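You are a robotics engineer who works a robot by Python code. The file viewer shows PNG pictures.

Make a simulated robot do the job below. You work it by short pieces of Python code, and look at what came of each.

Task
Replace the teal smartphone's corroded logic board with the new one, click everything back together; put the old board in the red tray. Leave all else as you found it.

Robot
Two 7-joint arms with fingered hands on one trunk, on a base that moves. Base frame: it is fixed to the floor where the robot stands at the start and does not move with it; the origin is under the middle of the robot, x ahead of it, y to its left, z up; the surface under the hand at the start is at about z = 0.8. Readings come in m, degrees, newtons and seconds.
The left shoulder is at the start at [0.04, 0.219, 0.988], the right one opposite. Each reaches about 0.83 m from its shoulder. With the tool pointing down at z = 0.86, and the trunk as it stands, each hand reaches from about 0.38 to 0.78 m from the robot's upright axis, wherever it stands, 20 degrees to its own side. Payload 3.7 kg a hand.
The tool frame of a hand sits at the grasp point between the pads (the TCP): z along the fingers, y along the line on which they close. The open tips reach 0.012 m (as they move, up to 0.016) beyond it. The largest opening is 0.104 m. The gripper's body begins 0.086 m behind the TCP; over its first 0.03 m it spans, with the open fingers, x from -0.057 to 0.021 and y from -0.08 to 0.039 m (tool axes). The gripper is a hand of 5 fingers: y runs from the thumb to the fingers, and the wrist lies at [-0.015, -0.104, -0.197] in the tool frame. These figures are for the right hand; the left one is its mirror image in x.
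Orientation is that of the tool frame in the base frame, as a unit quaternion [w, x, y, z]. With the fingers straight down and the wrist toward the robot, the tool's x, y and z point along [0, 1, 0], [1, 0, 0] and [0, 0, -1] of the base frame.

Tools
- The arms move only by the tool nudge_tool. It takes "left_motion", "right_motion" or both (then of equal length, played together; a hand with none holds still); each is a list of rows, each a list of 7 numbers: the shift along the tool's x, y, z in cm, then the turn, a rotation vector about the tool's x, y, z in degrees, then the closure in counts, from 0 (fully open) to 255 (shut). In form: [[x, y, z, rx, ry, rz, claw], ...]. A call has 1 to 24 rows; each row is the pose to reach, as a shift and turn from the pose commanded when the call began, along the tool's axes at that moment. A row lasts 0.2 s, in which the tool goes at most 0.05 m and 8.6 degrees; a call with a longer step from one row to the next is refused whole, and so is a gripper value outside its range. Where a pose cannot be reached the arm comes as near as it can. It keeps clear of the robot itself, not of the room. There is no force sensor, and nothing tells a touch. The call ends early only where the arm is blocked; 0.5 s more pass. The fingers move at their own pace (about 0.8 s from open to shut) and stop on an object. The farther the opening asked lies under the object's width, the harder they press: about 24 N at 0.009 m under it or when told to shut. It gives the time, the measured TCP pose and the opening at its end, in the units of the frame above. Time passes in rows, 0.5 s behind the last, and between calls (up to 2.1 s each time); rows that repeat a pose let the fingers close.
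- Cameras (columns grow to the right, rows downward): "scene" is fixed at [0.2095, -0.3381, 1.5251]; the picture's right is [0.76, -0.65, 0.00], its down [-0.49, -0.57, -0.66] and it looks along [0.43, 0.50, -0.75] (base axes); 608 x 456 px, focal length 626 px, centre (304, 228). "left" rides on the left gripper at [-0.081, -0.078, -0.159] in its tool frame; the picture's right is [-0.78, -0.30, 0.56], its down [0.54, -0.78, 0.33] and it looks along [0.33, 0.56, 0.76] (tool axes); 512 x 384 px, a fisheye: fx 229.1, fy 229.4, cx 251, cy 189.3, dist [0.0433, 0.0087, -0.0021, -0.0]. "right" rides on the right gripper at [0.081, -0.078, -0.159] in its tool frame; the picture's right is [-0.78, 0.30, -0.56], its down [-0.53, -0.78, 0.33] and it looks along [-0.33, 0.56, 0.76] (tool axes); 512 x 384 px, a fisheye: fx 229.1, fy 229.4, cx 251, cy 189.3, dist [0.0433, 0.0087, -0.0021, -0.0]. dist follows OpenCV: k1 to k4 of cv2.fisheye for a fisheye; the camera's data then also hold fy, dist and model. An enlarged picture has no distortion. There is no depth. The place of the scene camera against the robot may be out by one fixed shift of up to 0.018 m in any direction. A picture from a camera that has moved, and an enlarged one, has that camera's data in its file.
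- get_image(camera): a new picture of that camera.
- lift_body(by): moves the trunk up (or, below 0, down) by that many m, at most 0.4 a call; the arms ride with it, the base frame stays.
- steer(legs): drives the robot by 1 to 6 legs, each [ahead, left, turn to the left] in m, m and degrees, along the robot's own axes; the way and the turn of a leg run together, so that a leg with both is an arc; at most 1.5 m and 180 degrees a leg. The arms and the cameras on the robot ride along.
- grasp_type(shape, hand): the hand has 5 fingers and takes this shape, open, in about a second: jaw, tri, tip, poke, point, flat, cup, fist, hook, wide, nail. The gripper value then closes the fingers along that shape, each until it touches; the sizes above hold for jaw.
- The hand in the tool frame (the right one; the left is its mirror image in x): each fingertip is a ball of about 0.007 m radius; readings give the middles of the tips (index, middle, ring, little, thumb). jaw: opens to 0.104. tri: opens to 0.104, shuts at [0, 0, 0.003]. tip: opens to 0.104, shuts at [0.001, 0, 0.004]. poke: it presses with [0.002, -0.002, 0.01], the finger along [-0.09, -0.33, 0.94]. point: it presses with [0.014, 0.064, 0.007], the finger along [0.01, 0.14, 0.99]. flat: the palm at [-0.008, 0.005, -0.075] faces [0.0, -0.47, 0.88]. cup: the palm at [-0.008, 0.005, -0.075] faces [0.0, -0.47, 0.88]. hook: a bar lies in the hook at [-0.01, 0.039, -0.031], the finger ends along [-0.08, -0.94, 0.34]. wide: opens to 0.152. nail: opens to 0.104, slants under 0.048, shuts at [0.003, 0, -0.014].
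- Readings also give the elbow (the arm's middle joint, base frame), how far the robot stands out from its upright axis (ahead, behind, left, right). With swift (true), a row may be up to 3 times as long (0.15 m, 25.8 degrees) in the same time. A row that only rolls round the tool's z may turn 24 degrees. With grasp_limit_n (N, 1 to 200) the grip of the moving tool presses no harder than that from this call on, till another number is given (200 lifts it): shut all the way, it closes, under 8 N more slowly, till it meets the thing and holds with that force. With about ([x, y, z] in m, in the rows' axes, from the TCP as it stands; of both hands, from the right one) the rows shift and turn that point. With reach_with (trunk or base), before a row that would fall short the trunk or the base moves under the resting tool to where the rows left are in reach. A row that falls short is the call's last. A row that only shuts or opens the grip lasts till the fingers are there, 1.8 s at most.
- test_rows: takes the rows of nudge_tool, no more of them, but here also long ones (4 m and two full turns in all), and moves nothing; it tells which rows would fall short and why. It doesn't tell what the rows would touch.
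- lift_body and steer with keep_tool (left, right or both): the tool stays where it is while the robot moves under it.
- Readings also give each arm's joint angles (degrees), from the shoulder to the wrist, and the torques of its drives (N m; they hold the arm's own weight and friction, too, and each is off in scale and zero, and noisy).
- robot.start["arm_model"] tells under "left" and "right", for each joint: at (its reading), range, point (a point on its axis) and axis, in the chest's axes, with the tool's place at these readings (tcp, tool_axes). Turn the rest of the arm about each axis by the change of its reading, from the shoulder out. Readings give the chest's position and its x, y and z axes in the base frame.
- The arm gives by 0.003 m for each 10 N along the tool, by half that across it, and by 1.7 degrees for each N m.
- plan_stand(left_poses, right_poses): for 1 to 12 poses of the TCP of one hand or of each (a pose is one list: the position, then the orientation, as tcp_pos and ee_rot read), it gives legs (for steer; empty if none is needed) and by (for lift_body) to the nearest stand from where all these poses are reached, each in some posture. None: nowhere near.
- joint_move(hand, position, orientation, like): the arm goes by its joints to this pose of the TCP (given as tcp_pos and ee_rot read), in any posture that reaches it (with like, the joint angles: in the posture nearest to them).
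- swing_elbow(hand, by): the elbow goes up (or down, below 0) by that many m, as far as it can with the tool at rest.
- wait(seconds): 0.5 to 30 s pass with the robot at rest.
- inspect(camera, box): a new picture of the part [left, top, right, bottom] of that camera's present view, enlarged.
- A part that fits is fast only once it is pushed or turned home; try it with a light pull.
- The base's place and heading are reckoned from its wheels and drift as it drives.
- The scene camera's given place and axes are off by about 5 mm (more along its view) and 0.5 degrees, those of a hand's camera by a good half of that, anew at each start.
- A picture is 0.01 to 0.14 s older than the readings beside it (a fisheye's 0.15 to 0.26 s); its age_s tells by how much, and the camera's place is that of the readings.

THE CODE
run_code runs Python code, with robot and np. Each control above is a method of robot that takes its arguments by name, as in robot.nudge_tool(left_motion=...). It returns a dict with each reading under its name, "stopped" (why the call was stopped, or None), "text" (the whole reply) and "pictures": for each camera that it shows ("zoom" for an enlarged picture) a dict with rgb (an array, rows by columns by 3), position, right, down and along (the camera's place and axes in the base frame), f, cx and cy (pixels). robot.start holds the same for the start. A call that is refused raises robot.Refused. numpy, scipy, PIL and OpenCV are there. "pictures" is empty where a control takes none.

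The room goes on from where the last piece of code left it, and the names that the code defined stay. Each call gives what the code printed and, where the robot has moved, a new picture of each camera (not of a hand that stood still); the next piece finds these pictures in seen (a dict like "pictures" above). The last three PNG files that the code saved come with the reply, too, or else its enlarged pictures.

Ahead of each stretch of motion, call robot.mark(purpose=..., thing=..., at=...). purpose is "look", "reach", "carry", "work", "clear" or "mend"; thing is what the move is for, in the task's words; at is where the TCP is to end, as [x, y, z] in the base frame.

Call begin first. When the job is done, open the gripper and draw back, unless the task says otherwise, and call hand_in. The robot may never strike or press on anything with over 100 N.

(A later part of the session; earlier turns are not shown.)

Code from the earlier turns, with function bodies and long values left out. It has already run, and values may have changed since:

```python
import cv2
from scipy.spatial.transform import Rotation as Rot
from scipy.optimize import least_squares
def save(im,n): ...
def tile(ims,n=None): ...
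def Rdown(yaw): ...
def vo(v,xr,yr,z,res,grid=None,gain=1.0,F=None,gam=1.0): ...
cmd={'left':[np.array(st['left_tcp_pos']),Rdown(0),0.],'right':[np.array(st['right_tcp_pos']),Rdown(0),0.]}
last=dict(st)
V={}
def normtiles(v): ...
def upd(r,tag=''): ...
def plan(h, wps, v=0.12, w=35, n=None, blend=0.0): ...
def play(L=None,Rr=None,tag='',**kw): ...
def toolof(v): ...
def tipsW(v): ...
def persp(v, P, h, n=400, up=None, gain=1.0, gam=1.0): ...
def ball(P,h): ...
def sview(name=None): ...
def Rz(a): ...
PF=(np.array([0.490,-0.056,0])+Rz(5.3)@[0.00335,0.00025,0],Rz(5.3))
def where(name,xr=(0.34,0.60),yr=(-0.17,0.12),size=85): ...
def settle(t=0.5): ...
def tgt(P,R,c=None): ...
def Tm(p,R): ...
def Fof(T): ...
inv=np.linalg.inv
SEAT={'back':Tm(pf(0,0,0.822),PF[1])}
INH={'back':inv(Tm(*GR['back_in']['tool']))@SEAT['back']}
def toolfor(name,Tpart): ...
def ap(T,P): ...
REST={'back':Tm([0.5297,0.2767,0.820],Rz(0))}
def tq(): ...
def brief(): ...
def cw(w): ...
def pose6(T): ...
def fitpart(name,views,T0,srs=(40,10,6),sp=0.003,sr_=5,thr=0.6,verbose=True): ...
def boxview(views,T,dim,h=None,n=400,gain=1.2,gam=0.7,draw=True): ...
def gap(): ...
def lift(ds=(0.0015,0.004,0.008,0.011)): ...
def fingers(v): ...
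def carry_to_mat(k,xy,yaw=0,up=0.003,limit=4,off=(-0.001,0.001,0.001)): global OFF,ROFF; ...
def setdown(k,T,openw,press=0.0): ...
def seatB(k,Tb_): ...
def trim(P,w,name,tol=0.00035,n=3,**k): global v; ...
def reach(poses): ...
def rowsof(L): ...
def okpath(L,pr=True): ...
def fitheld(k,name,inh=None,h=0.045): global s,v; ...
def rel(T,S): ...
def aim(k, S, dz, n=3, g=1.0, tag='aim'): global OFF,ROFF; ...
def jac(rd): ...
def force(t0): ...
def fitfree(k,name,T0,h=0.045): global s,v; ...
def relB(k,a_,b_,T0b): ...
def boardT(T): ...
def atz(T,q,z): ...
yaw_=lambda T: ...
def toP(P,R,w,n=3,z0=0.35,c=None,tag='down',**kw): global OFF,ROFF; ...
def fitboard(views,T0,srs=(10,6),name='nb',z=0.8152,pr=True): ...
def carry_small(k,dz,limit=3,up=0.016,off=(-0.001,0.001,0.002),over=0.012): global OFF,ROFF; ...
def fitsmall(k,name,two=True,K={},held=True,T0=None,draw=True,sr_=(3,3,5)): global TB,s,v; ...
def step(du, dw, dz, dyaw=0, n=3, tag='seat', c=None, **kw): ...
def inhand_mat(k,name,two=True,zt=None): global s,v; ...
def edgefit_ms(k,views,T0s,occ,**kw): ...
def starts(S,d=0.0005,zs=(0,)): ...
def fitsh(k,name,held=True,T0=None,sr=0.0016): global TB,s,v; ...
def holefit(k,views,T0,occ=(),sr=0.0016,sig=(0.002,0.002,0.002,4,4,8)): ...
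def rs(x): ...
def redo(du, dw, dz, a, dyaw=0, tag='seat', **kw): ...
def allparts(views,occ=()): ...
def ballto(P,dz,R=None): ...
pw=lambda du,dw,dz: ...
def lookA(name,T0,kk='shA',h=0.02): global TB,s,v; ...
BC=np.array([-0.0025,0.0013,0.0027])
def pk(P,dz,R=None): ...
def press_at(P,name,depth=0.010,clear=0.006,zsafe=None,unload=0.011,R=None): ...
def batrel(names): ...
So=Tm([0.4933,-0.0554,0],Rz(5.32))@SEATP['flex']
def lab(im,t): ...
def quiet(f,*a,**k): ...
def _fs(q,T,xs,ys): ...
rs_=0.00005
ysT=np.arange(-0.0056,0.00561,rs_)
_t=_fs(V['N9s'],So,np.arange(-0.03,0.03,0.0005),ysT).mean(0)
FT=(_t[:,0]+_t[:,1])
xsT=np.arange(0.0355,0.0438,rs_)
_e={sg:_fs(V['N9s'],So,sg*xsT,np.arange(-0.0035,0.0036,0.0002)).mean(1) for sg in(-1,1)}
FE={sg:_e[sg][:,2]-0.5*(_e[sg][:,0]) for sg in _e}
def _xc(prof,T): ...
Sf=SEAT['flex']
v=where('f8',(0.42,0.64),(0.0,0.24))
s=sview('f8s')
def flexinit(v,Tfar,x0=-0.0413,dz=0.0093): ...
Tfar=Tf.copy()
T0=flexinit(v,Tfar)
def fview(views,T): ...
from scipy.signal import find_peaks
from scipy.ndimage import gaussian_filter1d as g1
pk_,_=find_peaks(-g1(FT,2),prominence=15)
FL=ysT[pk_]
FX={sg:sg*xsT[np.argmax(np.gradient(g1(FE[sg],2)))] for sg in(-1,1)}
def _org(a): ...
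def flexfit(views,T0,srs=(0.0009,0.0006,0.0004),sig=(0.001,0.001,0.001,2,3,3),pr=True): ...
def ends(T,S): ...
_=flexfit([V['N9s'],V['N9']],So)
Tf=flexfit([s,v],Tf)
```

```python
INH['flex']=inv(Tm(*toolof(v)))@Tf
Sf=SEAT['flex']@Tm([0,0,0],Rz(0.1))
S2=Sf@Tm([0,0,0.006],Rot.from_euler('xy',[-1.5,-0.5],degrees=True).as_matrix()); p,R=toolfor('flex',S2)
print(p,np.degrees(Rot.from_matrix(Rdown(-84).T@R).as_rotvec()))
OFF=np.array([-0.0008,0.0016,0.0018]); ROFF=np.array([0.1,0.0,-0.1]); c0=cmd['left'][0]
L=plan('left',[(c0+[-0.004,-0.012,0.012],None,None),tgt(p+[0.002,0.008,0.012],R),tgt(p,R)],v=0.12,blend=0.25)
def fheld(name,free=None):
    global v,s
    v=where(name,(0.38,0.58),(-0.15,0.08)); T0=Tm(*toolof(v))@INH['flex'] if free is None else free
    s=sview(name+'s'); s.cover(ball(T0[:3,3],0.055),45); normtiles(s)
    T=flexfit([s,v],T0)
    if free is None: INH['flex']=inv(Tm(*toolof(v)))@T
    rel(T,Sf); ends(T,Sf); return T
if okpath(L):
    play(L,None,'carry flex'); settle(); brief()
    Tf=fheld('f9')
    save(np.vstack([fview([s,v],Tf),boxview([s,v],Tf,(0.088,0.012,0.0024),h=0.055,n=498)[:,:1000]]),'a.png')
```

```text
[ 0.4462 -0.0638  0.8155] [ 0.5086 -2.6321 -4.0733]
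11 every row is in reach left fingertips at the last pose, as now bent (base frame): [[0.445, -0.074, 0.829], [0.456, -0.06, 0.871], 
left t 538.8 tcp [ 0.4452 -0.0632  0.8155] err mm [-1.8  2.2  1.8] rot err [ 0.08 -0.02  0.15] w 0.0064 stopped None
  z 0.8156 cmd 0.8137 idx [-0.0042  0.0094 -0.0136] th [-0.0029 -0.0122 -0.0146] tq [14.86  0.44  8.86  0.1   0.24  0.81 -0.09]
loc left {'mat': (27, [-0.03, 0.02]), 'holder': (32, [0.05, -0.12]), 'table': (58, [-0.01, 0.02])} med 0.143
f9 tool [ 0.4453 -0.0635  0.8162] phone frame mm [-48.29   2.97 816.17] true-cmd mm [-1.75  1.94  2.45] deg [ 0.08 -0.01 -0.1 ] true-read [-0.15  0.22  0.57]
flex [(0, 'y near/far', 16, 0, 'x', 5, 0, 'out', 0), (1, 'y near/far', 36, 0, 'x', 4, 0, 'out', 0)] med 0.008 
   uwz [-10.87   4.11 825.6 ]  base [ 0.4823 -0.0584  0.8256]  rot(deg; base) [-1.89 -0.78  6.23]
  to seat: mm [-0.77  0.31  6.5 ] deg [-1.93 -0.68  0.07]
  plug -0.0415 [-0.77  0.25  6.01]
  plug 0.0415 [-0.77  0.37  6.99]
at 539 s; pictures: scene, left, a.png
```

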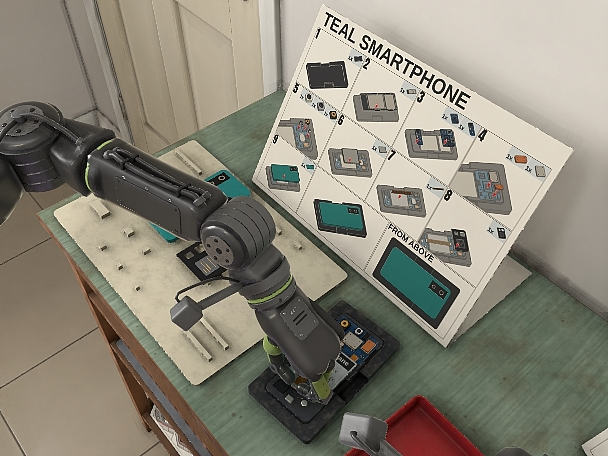

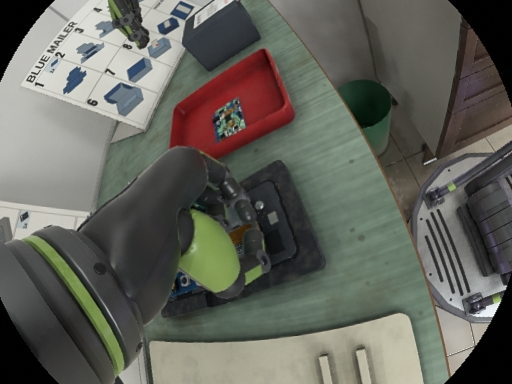

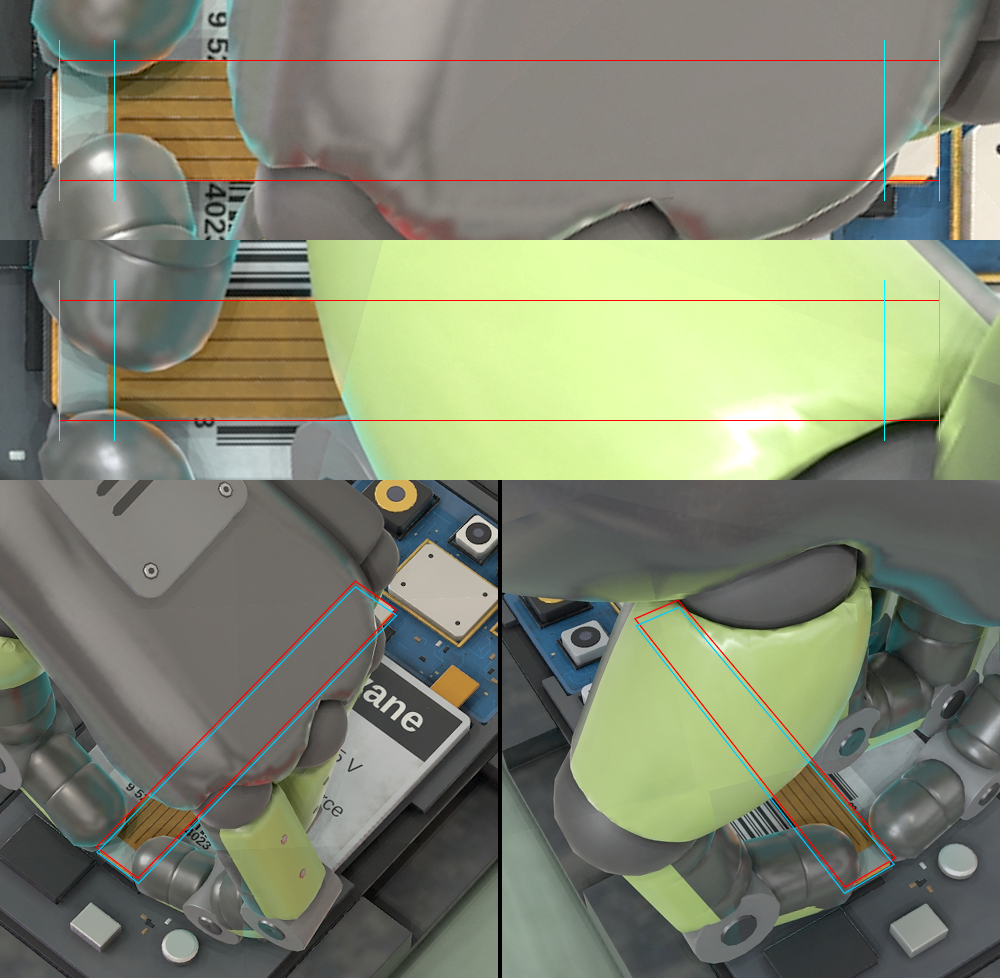

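```python
t0=tq(); c0,R0,cc=cmd['left']; d=PF[1]@np.array([0.0007,-0.0003,-0.0058])
play([(c0+d*[1,1,f],R0,cc) for f in(0.2,0.55,0.85,1.0)],None,'seat flex'); settle(); brief(); force(t0)
Tf=fheld('f10')
save(np.vstack([fview([s,v],Tf),boxview([s,v],Tf,(0.088,0.012,0.0024),h=0.055,n=498)[:,:1000]]),'a.png')
```

```text
left t 540.3 tcp [ 0.4459 -0.0647  0.8112] err mm [-1.8  0.9  3.3] rot err [-0.05  0.08  0.04] w 0.0059 stopped None
  z 0.8112 cmd 0.8079 idx [-0.0042  0.0094 -0.0136] th [-0.0029 -0.0122 -0.0146] tq [15.04  0.18  8.41  0.35  0.23  0.75 -0.09]
  F on hand [ 0.5 -0.1  0.2] Fz only 0.4
loc left {'mat': (19, [-0.04, 0.05]), 'holder': (29, [0.08, -0.18]), 'table': (59, [-0.01, 0.02])} med 0.16
f10 tool [ 0.4463 -0.0649  0.8107] phone frame mm [-47.4    1.48 810.68] true-cmd mm [-1.43  0.78  2.77] deg [ 0.09 -0.01 -0.09] true-read [ 0.3   0.03 -0.52]
flex [(0, 'y near/far', 12, 0, 'x', 5, 0, 'out', 0), (1, 'y near/far', 35, 0, 'x', 4, 0, 'out', 0)] med 0.012 
   uwz [-10.04   3.03 820.33]  base [ 0.4833 -0.0594  0.8203]  rot(deg; base) [-2.03 -1.01  6.78]
  to seat: mm [ 0.06 -0.77  1.23] deg [-2.08 -0.9   0.62]
  plug -0.0415 [ 0.07 -1.23  0.59]
  plug 0.0415 [ 0.05 -0.31  1.87]
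at 541 s; pictures: scene, left, a.png
```

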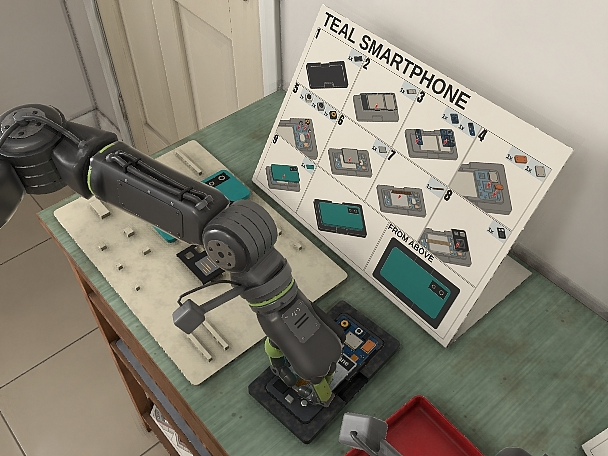

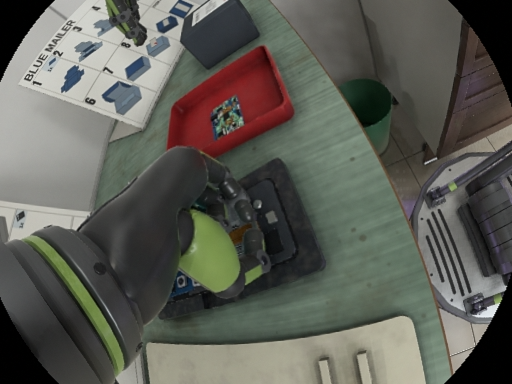

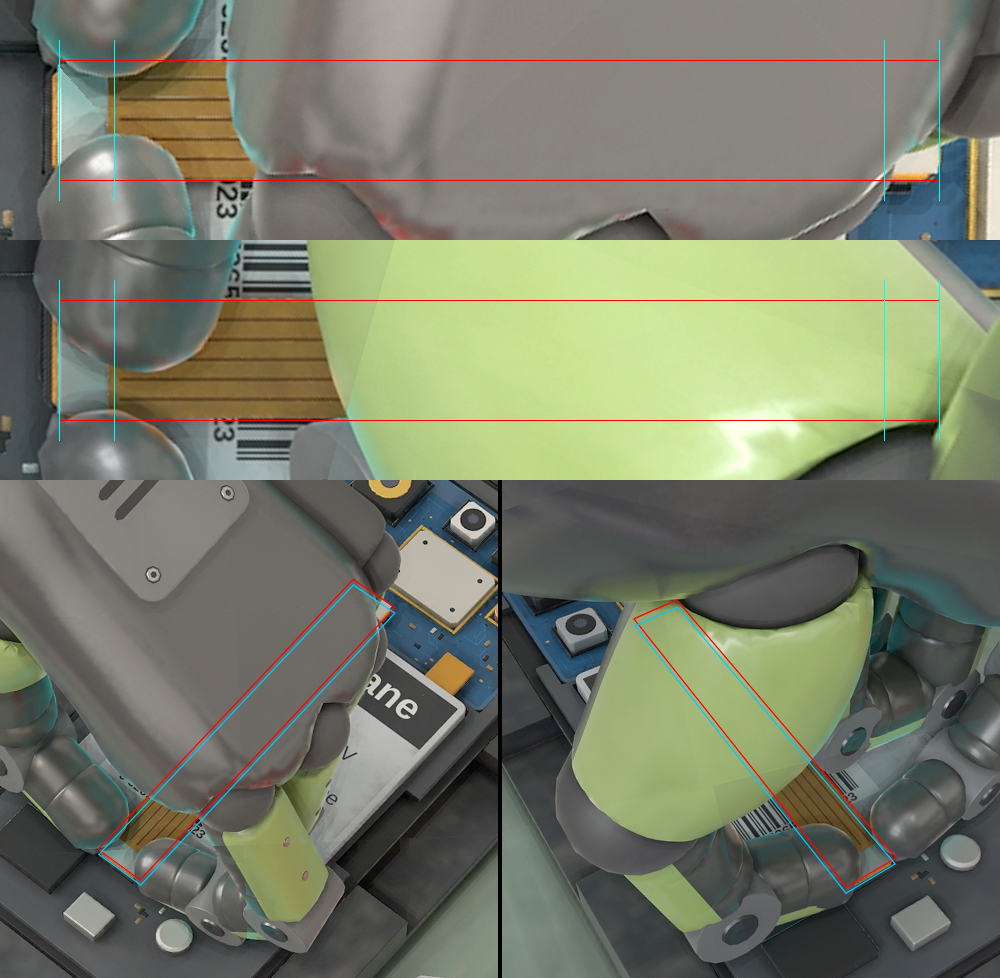

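```python
c0,R0,cc=cmd['left']; ax=PF[1]
dR=Rz(-0.6)@Rot.from_rotvec(ax[:,1]*np.radians(1.1)).as_matrix(); R1=dR@R0
piv=R0@np.array([-0.0036,0,-0.0093]); e=c0+piv-dR@piv+ax@np.array([0,0.0011,-0.0007])
play([(np.array([e[0],e[1],c0[2]]),R1,cc),(e,R1,cc),(e,R1,cc)],None,'seat flex'); settle(); brief(); force(t0)
Tf=fheld('f11')
save(np.vstack([fview([s,v],Tf),boxview([s,v],Tf,(0.088,0.012,0.0024),h=0.055,n=498)[:,:1000]]),'a.png')
```

```text
left t 541.5 tcp [ 0.4464 -0.0648  0.8113] err mm [-1.  -0.2  4.1] rot err [ 0.11 -0.32  0.18] w 0.0056 stopped None
  z 0.8112 cmd 0.8072 idx [-0.0043  0.0088 -0.0145] th [-0.0032 -0.0119 -0.0164] tq [13.95  0.55  7.64  0.15  0.08  0.32 -0.06]
  F on hand [ 0.2 -0.8  2.4] Fz only 2.7
loc left {'mat': (22, [-0.11, 0.02]), 'holder': (31, [0.06, -0.18]), 'table': (63, [0.0, 0.02])} med 0.145
f11 tool [ 0.4466 -0.0648  0.8108] phone frame mm [-47.04   1.54 810.8 ] true-cmd mm [-0.79 -0.17  3.65] deg [ 0.11 -0.41 -0.02] true-read [ 0.25  0.03 -0.4 ]
flex [(0, 'y near/far', 17, 0, 'x', 5, 0, 'out', 0), (1, 'y near/far', 32, 0, 'x', 4, 0, 'out', 0)] med 0.019 
   uwz [ -9.53   3.9  820.31]  base [ 0.4837 -0.0585  0.8203]  rot(deg; base) [5.22 0.25 8.49]
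  to seat: mm [0.57 0.1  1.21] deg [ 5.23 -0.03  2.33]
  plug -0.0415 [ 0.6  -1.58  1.11]
  plug 0.0415 [0.54 1.79 1.3 ]
at 542 s; pictures: scene, a.png
```

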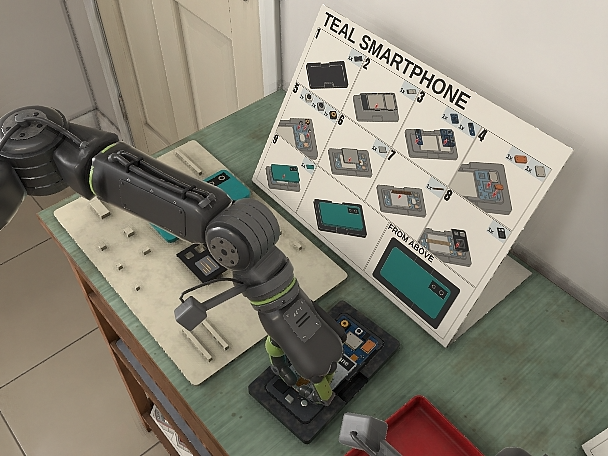

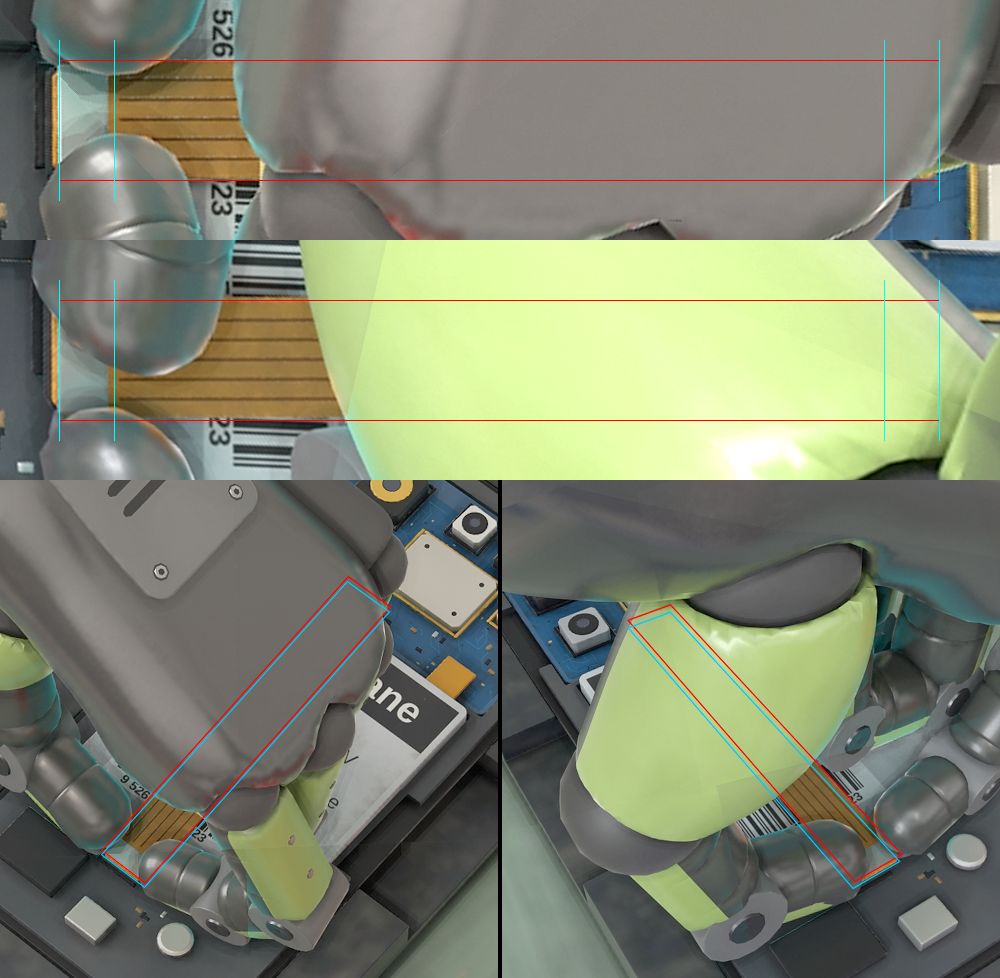

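```python
c0,R0,cc=cmd['left']; ax=PF[1]
dR=Rz(-1.2); R1=dR@R0
piv=R0@np.array([-0.0036,0,-0.0093]); e=c0+piv-dR@piv+ax@np.array([-0.0002,0.0006,0.0018])
play([(np.array([c0[0],c0[1],e[2]]),R0,cc),(e,R1,cc),(e,R1,cc)],None,'trim'); settle(); brief(); force(t0)
Tf=fheld('f12')
save(np.vstack([fview([s,v],Tf),boxview([s,v],Tf,(0.088,0.012,0.0024),h=0.055,n=498)[:,:1000]]),'a.png')
```

```text
left t 543.0 tcp [ 0.4461 -0.0639  0.8094] err mm [-1.1  0.2  0.4] rot err [0.03 0.02 0.01] w 0.0056 stopped None
  z 0.8095 cmd 0.809 idx [-0.0037  0.0085 -0.0137] th [-0.0032 -0.0119 -0.0164] tq [15.37 -0.28  8.51  0.21  0.21  0.71  0.  ]
  F on hand [ 0.3  0.7 -0. ] Fz only -0.1
loc left {'mat': (23, [-0.05, 0.03]), 'holder': (29, [0.11, -0.14]), 'table': (63, [-0.0, 0.02])} med 0.123
f12 tool [ 0.4456 -0.0633  0.8106] phone frame mm [-47.93   3.1  810.6 ] true-cmd mm [-1.59  0.78  1.64] deg [ 0.21  0.01 -0.09] true-read [-0.6   0.69  1.1 ]
flex [(0, 'y near/far', 14, 0, 'x', 5, 0, 'out', 0), (1, 'y near/far', 32, 0, 'x', 4, 0, 'out', 0)] med 0.009 
   uwz [-10.14   4.   820.35]  base [ 0.4831 -0.0584  0.8203]  rot(deg; base) [ 4.42 -0.76  6.13]
  to seat: mm [-0.04  0.21  1.25] deg [ 4.37 -1.   -0.03]
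  plug -0.0415 [-0.03  0.25  0.52]
  plug 0.0415 [-0.05  0.16  1.97]
at 544 s; pictures: scene, a.png
```

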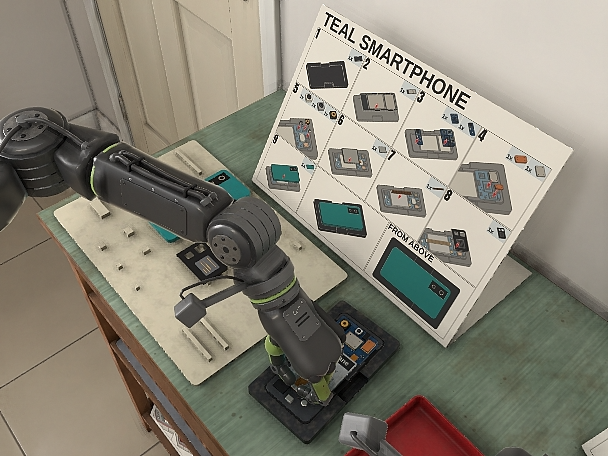

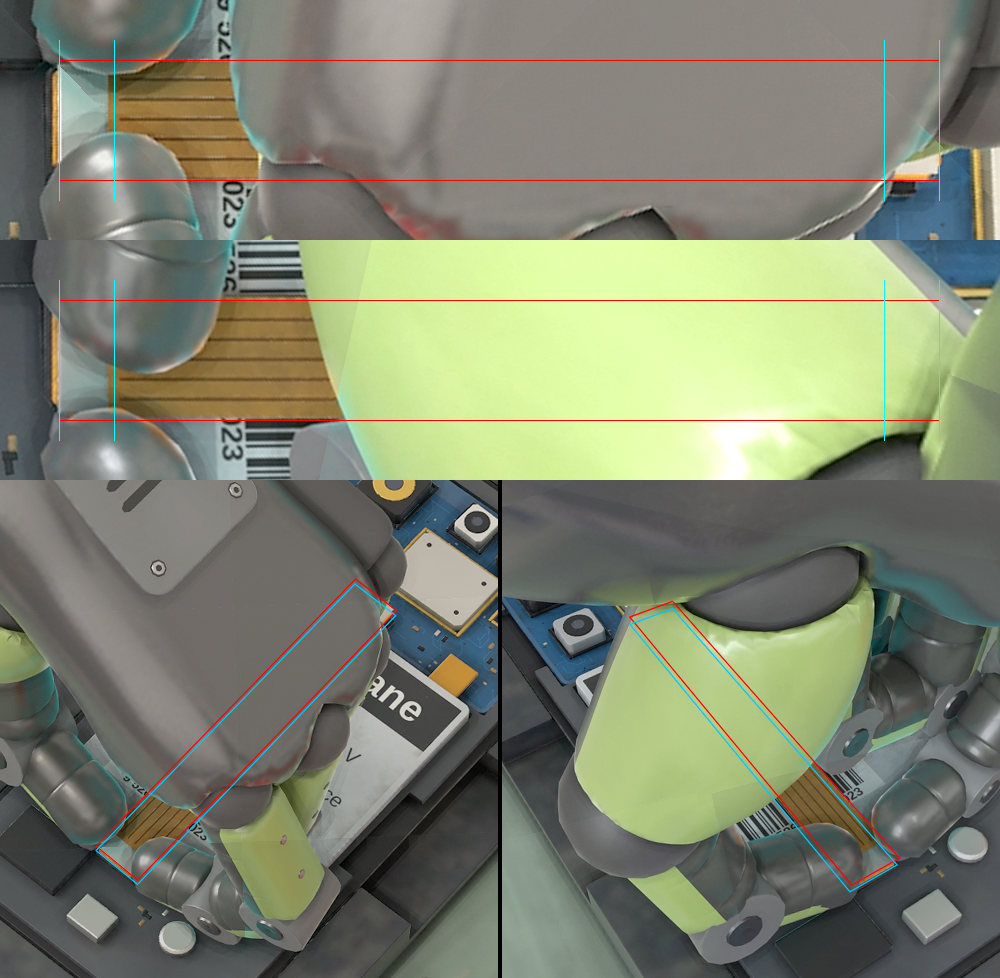

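```python
c0,R0,_=cmd['left']; cc=cw(0.019)
robot.mark(purpose='clear',thing='flex cable',at=[float(x) for x in c0+[0,0,0.03]])
play([(c0,R0,cc),(c0+[0,0,0.002],R0,cc),(c0+[0,0,0.010],R0,cc),(c0+[0,0,0.022],R0,cc),(c0+[0,0,0.03],R0,cc)],None,'release flex'); settle(); brief()
Tf=fheld('f13',free=Sf)
save(np.vstack([fview([s,v],Sf),boxview([s,v],Tf,(0.088,0.012,0.0024),h=0.055,n=498)[:,:1000]]),'a.png')
```

```text
left t 545.6 tcp [ 0.446  -0.0619  0.8402] err mm [-1.2  2.2  1.2] rot err [0.03 0.02 0.01] w 0.0201 stopped None
  z 0.8401 cmd 0.839 idx [-0.0032  0.0164 -0.0142] th [-0.0033 -0.0176 -0.0156] tq [14.98 -0.16  8.36  0.25  0.39  0.85 -0.03]
loc left {'mat': (39, [-0.05, 0.03]), 'holder': (31, [0.07, -0.14]), 'table': (57, [-0.0, 0.03])} med 0.172
f13 tool [ 0.4463 -0.0608  0.8409] phone frame mm [-46.99   5.51 840.85] true-cmd mm [-0.92  3.27  1.89] deg [ 0.18  0.05 -0.09] true-read [0.27 1.08 0.75]
flex [(0, 'y near/far', 28, 0, 'x', 10, 2, 'out', 0), (1, 'y near/far', 45, 0, 'x', 10, 0, 'out', 0)] med 0.01 
   uwz [ -9.96   3.53 820.24]  base [ 0.4833 -0.0589  0.8202]  rot(deg; base) [ 0.06 -0.02  5.24]
  to seat: mm [ 0.14 -0.27  1.14] deg [ 0.06 -0.02 -0.92]
  plug -0.0415 [0.14 0.4  1.13]
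  plug 0.0415 [ 0.13 -0.93  1.16]
at 546 s; pictures: scene, left, a.png
```

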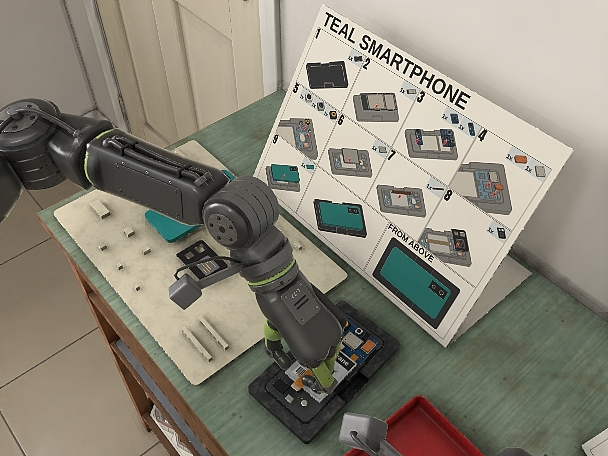

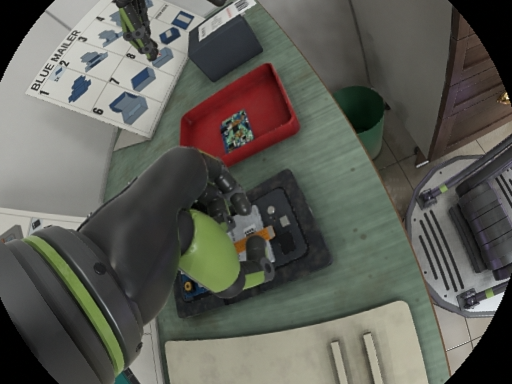

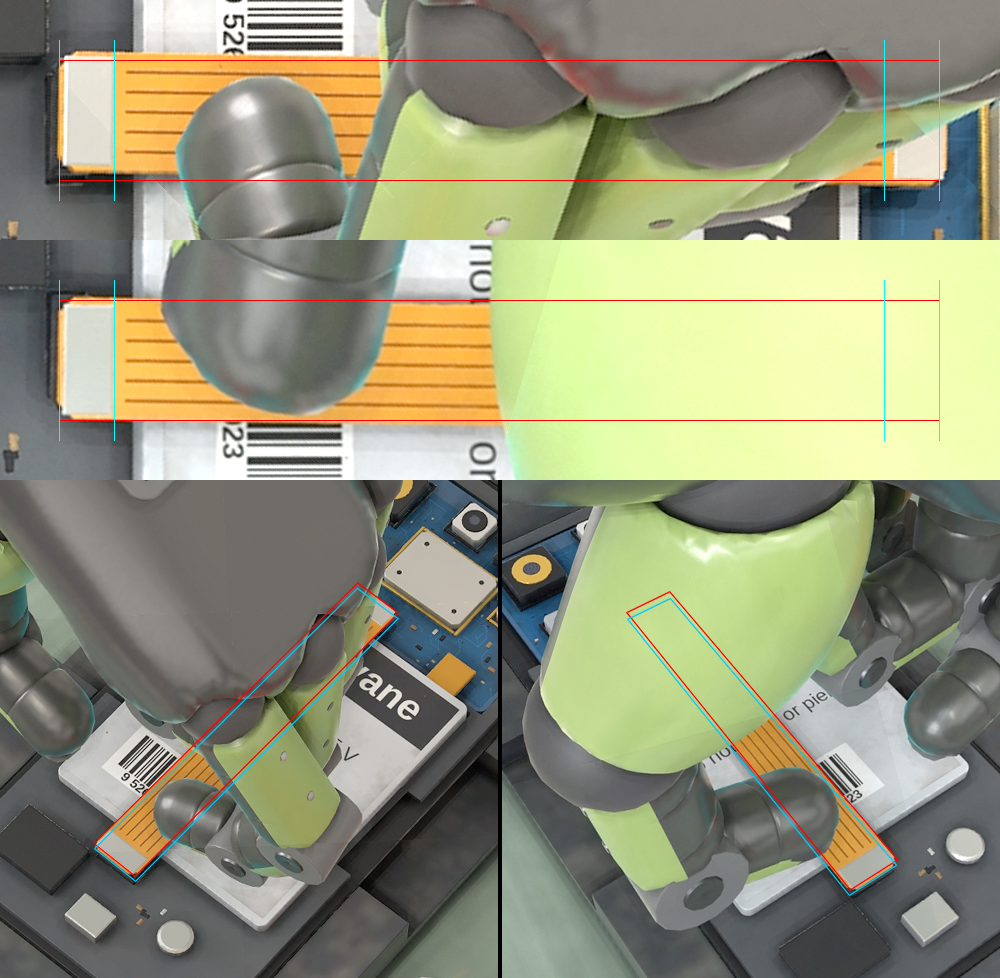

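```python
P=ap(Tf,np.array([0.0,0.0,0]))
robot.mark(purpose='work',thing='flex cable: press it home',at=[float(x) for x in pk(P,0)[0]])
r=robot.grasp_type(shape='poke',hand='left'); upd(r,'poke'); cmd['left'][2]=0
OFF=np.array([-0.0015,0.0016,0.0024]); ROFF=np.array([0.2,0.0,-0.1])
L=plan('left',[pk(P,0.010),pk(P,0.003)],v=0.08,w=30,blend=0.1)
if okpath(L):
    play(L,None,'to flex'); settle(); t0=tq()
    Tf=fheld('f14',free=Tf)
    p,R=toolof(v); print('ball rel',np.round(ap(inv(Tf),p+R@BC)*1000,2), last['left_fingertips'][0],BC)
    save(np.vstack([fview([s,v],Tf),boxview([s,v],Tf,(0.088,0.012,0.0024),h=0.055,n=498)[:,:1000]]),'a.png')
```

```text
5 every row is in reach left fingertips at the last pose, as now bent (base frame): [[0.487, -0.065, 0.829], [0.494, -0.04, 0.87], [
left t 549.1 tcp [ 0.4868 -0.0576  0.8309] err mm [-0.2  0.4  0.8] rot err [ 0.25  0.11 -0.24] w 0.0003 stopped None
loc left {'mat': (17, [-0.1, 0.04]), 'holder': (32, [0.05, -0.11]), 'table': (58, [0.0, 0.03])} med 0.121
f14 tool [ 0.4861 -0.0569  0.8311] phone frame mm [ -7.01   5.23 831.09] true-cmd mm [-0.96  1.15  0.98] deg [ 0.32  0.04 -0.16] true-read [-0.53  0.63  0.29]
flex [(0, 'y near/far', 87, 43, 'x', 10, 0, 'out', 0), (1, 'y near/far', 87, 1, 'x', 10, 0, 'out', 0)] med 0.012 
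   uwz [ -9.97   3.52 820.23]  base [ 0.4833 -0.0589  0.8202]  rot(deg; base) [-0.04  0.01  5.24]
  to seat: mm [ 0.13 -0.28  1.13] deg [-0.04  0.01 -0.92]
  plug -0.0415 [0.14 0.39 1.14]
  plug 0.0415 [ 0.13 -0.94  1.12]
ball rel [ 0.5  -0.49  8.79] [-0.0028, -0.0014, 0.0033] [-0.0025  0.0013  0.0027]
at 550 s; pictures: scene, left, a.png
```

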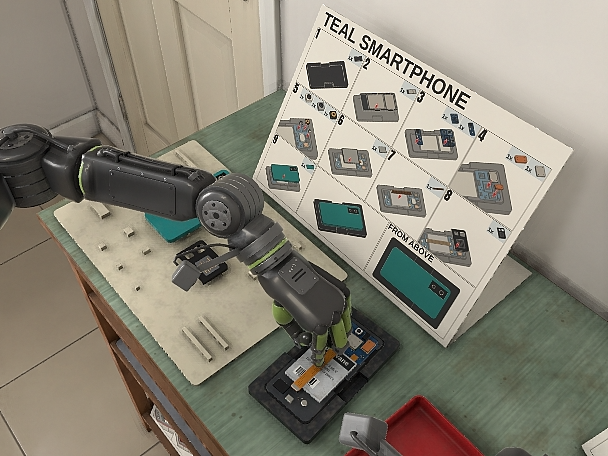

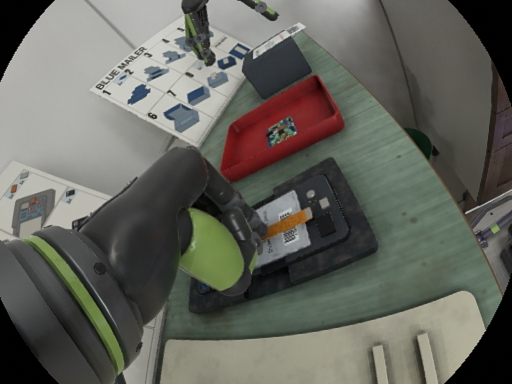

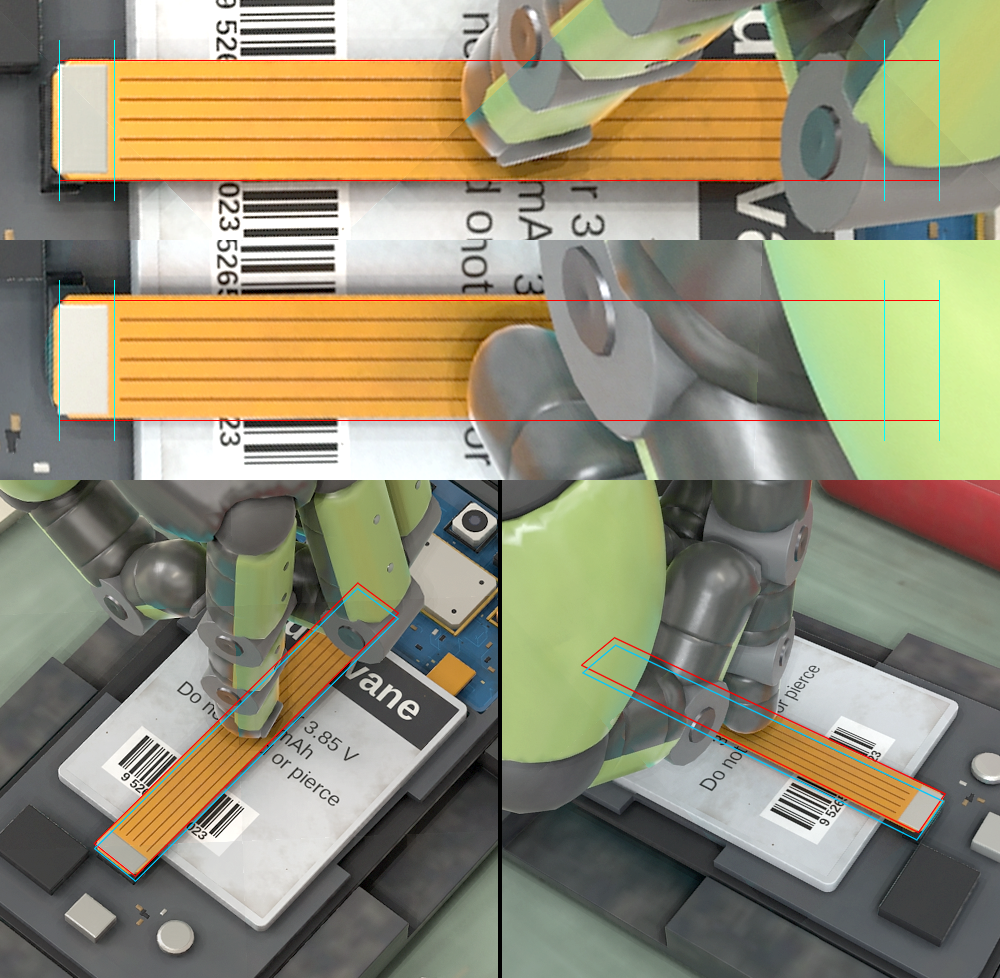

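```python
c0,R0,_=cmd['left']; D=lambda u,w,z: c0+PF[1]@np.array([u,w,z])/1000
play([(D(*q),R0,0) for q in [(0,0,-2),(0,0.2,-4.5),(0,0.4,-8),(0,0.5,-12),(0,0.5,-12)]],None,'press flex'); settle(); force(t0)
Tf=fheld('f15',free=Tf)
p,R=toolof(v); print('ball rel',np.round(ap(inv(Tf),p+R@BC)*1000,2), last['left_fingertips'][0],BC)
save(np.vstack([fview([s,v],Tf),boxview([s,v],Tf,(0.088,0.012,0.0024),h=0.055,n=498)[:,:1000]]),'a.png')
```

```text
left t 551.0 tcp [ 0.4862 -0.0573  0.8273] err mm [-0.8  0.2  9.2] rot err [-0.42 -0.14  0.04] w 0.0003 stopped None
  F on hand [ 0.6 -0.3 14.1] Fz only 14.3
loc left {'mat': (19, [-0.17, 0.03]), 'holder': (30, [0.07, -0.17]), 'table': (60, [-0.01, 0.03])} med 0.143
f15 tool [ 0.4853 -0.0559  0.828 ] phone frame mm [ -7.63   6.25 827.96] true-cmd mm [-1.63  1.6   9.84] deg [-0.34 -0.23 -0.04] true-read [-0.86  1.28  0.46]
flex [(0, 'y near/far', 81, 36, 'x', 10, 0, 'out', 0), (1, 'y near/far', 66, 0, 'x', 8, 0, 'out', 0)] med 0.015 
   uwz [-10.66   3.14 820.58]  base [ 0.4827 -0.0593  0.8206]  rot(deg; base) [ 0.89 -0.04  5.36]
  to seat: mm [-0.56 -0.66  1.48] deg [ 0.88 -0.09 -0.81]
  plug -0.0415 [-0.56 -0.07  1.42]
  plug 0.0415 [-0.57 -1.24  1.53]
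ball rel [0.57 0.97 5.31] [-0.0022, -0.0004, 0.0032] [-0.0025  0.0013  0.0027]
at 552 s; pictures: scene, left, a.png
```

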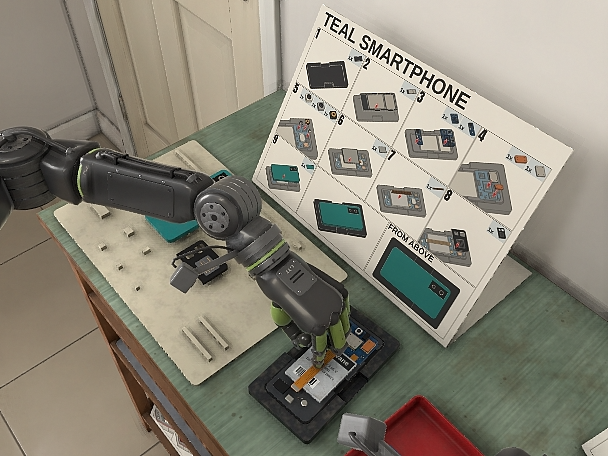

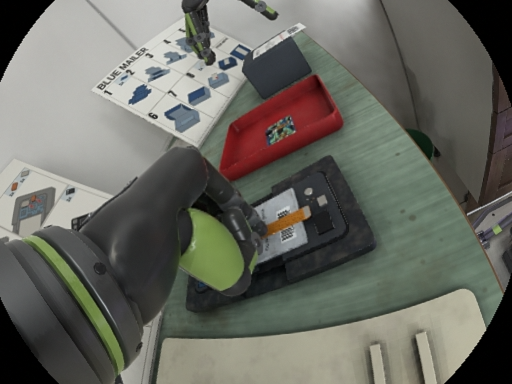

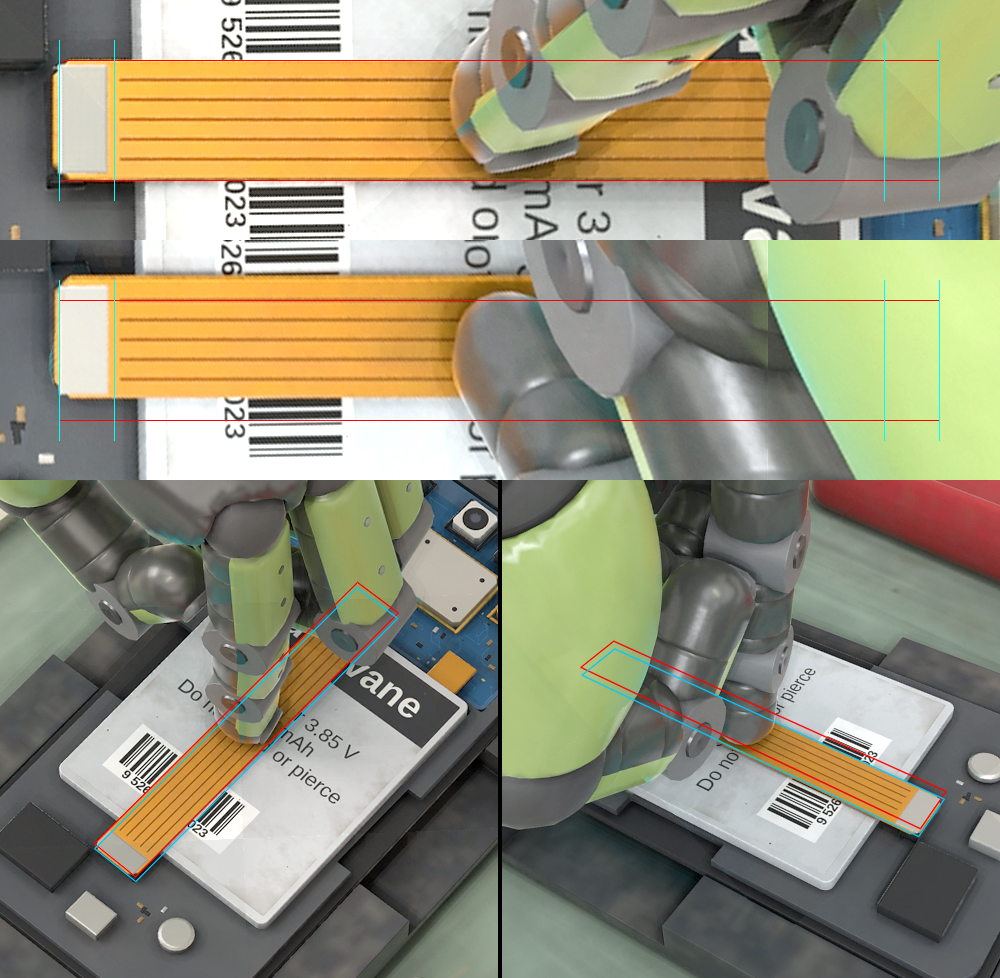

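```python
Tf=flexfit([s,v],Sf@Tm([0,-0.0002,0],Rz(-0.8))); rel(Tf,Sf); ends(Tf,Sf)
save(np.vstack([fview([s,v],Tf),fview([s,v],Sf)]),'a.png')
```

```text
flex [(0, 'y near/far', 81, 35, 'x', 10, 0, 'out', 0), (1, 'y near/far', 83, 0, 'x', 10, 0, 'out', 0)] med 0.013 
   uwz [-10.12   3.73 818.96]  base [ 0.4831 -0.0587  0.819 ]  rot(deg; base) [ 0.6  -0.05  5.35]
  to seat: mm [-0.02 -0.07 -0.14] deg [ 0.6  -0.08 -0.81]
  plug -0.0415 [-0.02  0.52 -0.2 ]
  plug 0.0415 [-0.03 -0.66 -0.09]
at 552 s; pictures: a.png
```

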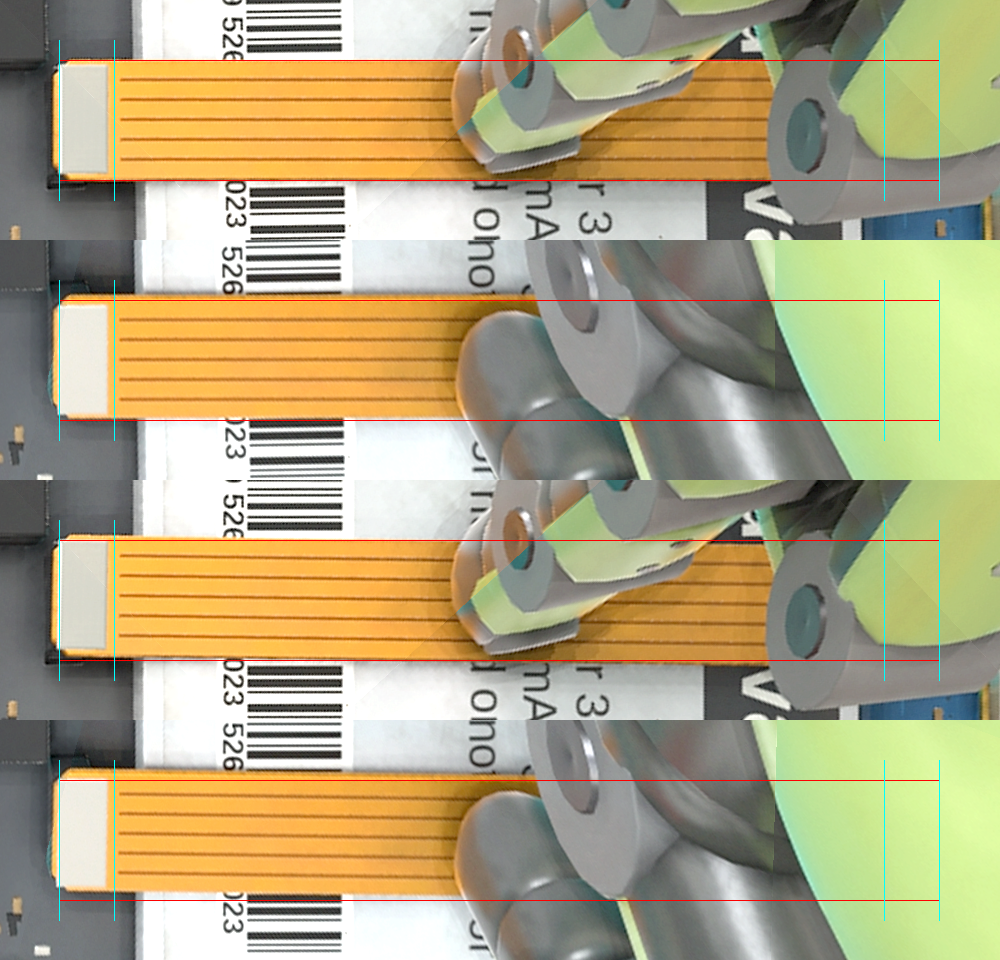

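```python
Pn=ap(Sf,np.array([-0.0415,0,0]))
robot.mark(purpose='work',thing='flex cable: press its lower plug',at=[float(x) for x in pk(Pn,0)[0]])
c0,R0,_=cmd['left']; L0=[(c0+[0,0,0.005],R0,0),(c0+[0,0,0.011],R0,0)]
cm=cmd['left']; cmd['left']=list(L0[-1])
L=L0+plan('left',[(c0+[0,0,0.016],None,None),pk(Pn,0.006),pk(Pn,0.003)],v=0.08,blend=0.08); cmd['left']=cm
play(L,None,'to plug'); settle(); t0=tq()
Tf=fheld('f16',free=Sf@Tm([0,0,0],Rz(-0.4)))
p,R=toolof(v); print('ball rel',np.round(ap(inv(Tf),p+R@BC)*1000,2))
save(np.vstack([fview([s,v],Tf),boxview([s,v],Tf,(0.088,0.012,0.0024),h=0.055,n=498)[:,:1000]]),'a.png')
```

```text
left t 553.3 tcp [ 0.4445 -0.0631  0.8281] err mm [-1.1 -0.9 -0.9] rot err [0.26 0.03 0.  ] w 0.0003 stopped None
loc left {'mat': (18, [-0.1, 0.06]), 'holder': (33, [0.11, -0.18]), 'table': (45, [-0.01, 0.05])} med 0.162
f16 tool [ 0.4461 -0.0617  0.8303] phone frame mm [-47.21   4.66 830.27] true-cmd mm [0.55 0.54 1.3 ] deg [ 0.43  0.06 -0.13] true-read [1.65 1.62 2.07]
flex [(0, 'y near/far', 30, 42, 'x', 0, 10, 'out', 0), (1, 'y near/far', 1, 0, 'x', 2, 0, 'out', 0)] med 0.008 
   uwz [-10.07   3.74 819.07]  base [ 0.4832 -0.0587  0.8191]  rot(deg; base) [-0.2  -0.01  5.28]
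  to seat: mm [ 0.03 -0.06 -0.03] deg [-0.2  -0.   -0.88]
  plug -0.0415 [ 0.04  0.57 -0.03]
  plug 0.0415 [ 0.03 -0.7  -0.02]
ball rel [-39.58  -1.84   9.12]
at 554 s; pictures: scene, left, a.png
```

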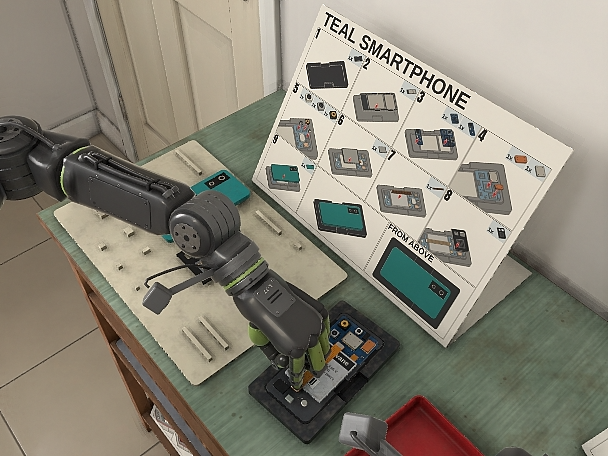

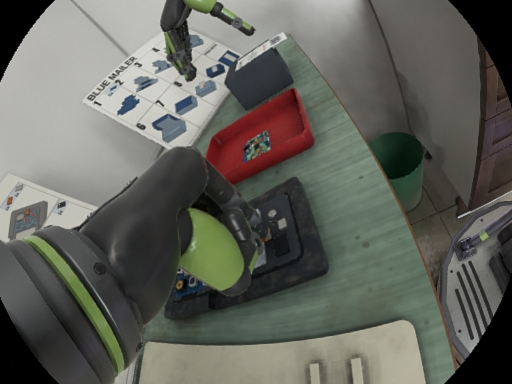

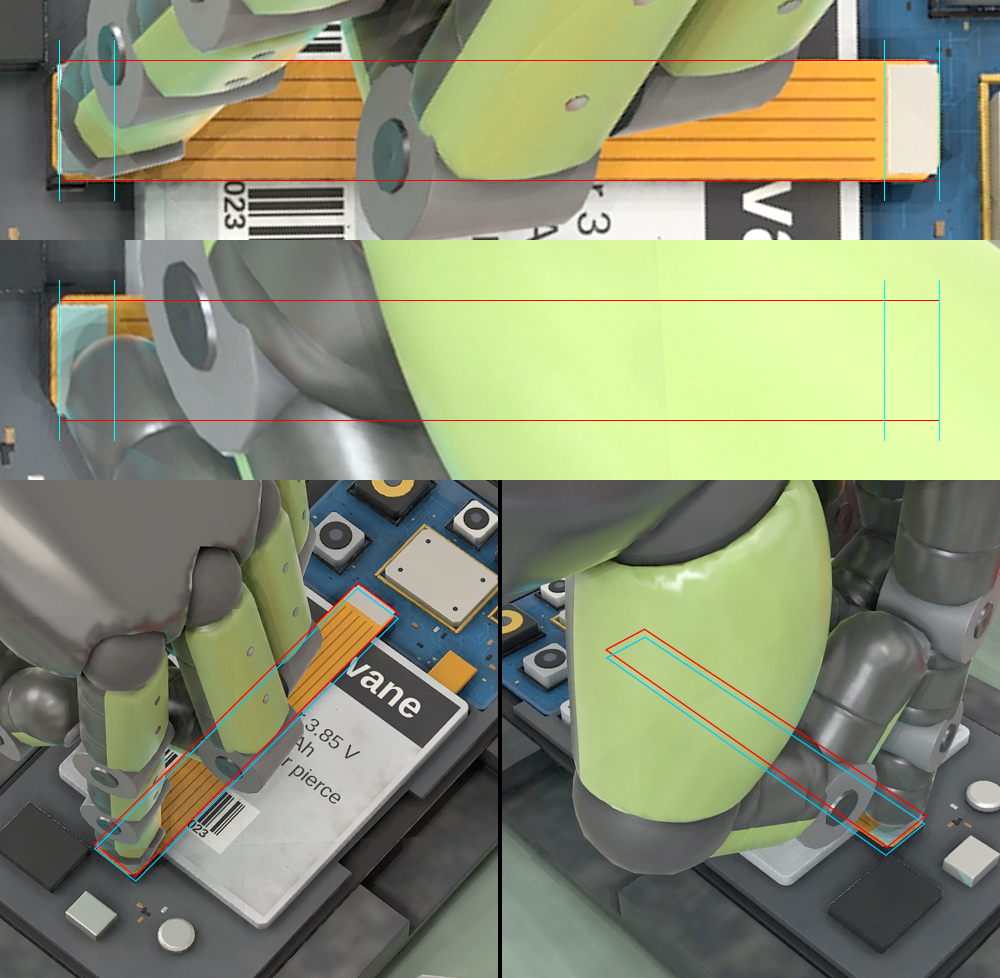

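```python
c0,R0,_=cmd['left']; D=lambda u,w,z: c0+PF[1]@np.array([u,w,z])/1000
play([(D(*q),R0,0) for q in [(-1.5,1.2,-0.5),(-1.7,1.3,-3),(-1.7,1.3,-7),(-1.7,1.3,-11)]],None,'press plug'); force(t0)
Tf=fheld('f17',free=Tf); p,R=toolof(v); print('ball rel',np.round(ap(inv(Tf),p+R@BC)*1000,2))
OFF=np.array([-0.0012,0.0014,0.0024])
Pn=ap(Tf,np.array([0.041,0,0])); Pn[2]=0.8191
press_at(Pn,'flex cable, upper plug',depth=0.009,clear=0.005,unload=0.011,zsafe=0.834); force(t0)
Tf=fheld('f18',free=Tf); p,R=toolof(v); print('ball rel',np.round(ap(inv(Tf),p+R@BC)*1000,2))
save(np.vstack([fview([s,v],Tf),boxview([s,v],Tf,(0.088,0.012,0.0024),h=0.055,n=498)[:,:1000]]),'a.png')
```

```text
left t 555.1 tcp [ 0.4422 -0.0617  0.8274] err mm [-1.6 -0.6  9.4] rot err [-0.56 -0.15  0.05] w 0.0003 stopped None
  F on hand [ 0.1 -1.5 12.9] Fz only 13.3
loc left {'mat': (11, [-0.13, 0.06]), 'holder': (28, [0.02, -0.16]), 'table': (38, [-0.02, 0.04])} med 0.162
f17 tool [ 0.4432 -0.0613  0.8274] phone frame mm [-50.07   5.38 827.35] true-cmd mm [-0.54 -0.17  9.39] deg [-0.23 -0.14 -0.05] true-read [ 1.03  0.43 -0.05]
flex [(0, 'y near/far', 34, 54, 'x', 1, 10, 'out', 0), (1, 'y near/far', 0, 0, 'x', 0, 0, 'out', 0)] med 0.01 
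   uwz [-10.07   3.73 819.07]  base [ 0.4832 -0.0587  0.8191]  rot(deg; base) [-0.09 -0.18  5.61]
  to seat: mm [ 0.03 -0.07 -0.03] deg [-0.1  -0.17 -0.55]
  plug -0.0415 [ 0.03  0.33 -0.15]
  plug 0.0415 [ 0.02 -0.47  0.1 ]
ball rel [-42.43  -0.93   6.35]
left t 558.4 tcp [ 0.5258 -0.0539  0.8281] err mm [-1.6 -0.3 11.1] rot err [-0.54 -0.15  0.04] w 0.0003 stopped None
  F on hand [ 1.5 -2.9  8.8] Fz only 9.7
loc left {'mat': (37, [-0.05, 0.05]), 'holder': (29, [0.1, -0.22]), 'table': (89, [0.0, 0.01])} med 0.155
f18 tool [ 0.5259 -0.0533  0.8276] phone frame mm [ 32.99   4.6  827.6 ] true-cmd mm [-1.49  0.35 10.64] deg [-0.35 -0.13 -0.08] true-read [ 0.11  0.62 -0.5 ]
flex [(0, 'y near/far', 90, 93, 'x', 10, 2, 'out', 1), (1, 'y near/far', 90, 93, 'x', 10, 0, 'out', 0)] med 0.015 
   uwz [-10.08   3.72 819.06]  base [ 0.4832 -0.0587  0.8191]  rot(deg; base) [0.16 0.38 5.1 ]
  to seat: mm [ 0.02 -0.08 -0.04] deg [ 0.18  0.37 -1.07]
  plug -0.0415 [0.03 0.69 0.23]
  plug 0.0415 [ 0.02 -0.85 -0.31]
ball rel [40.58 -0.64  6.76]
at 558 s; pictures: scene, left, a.png
```

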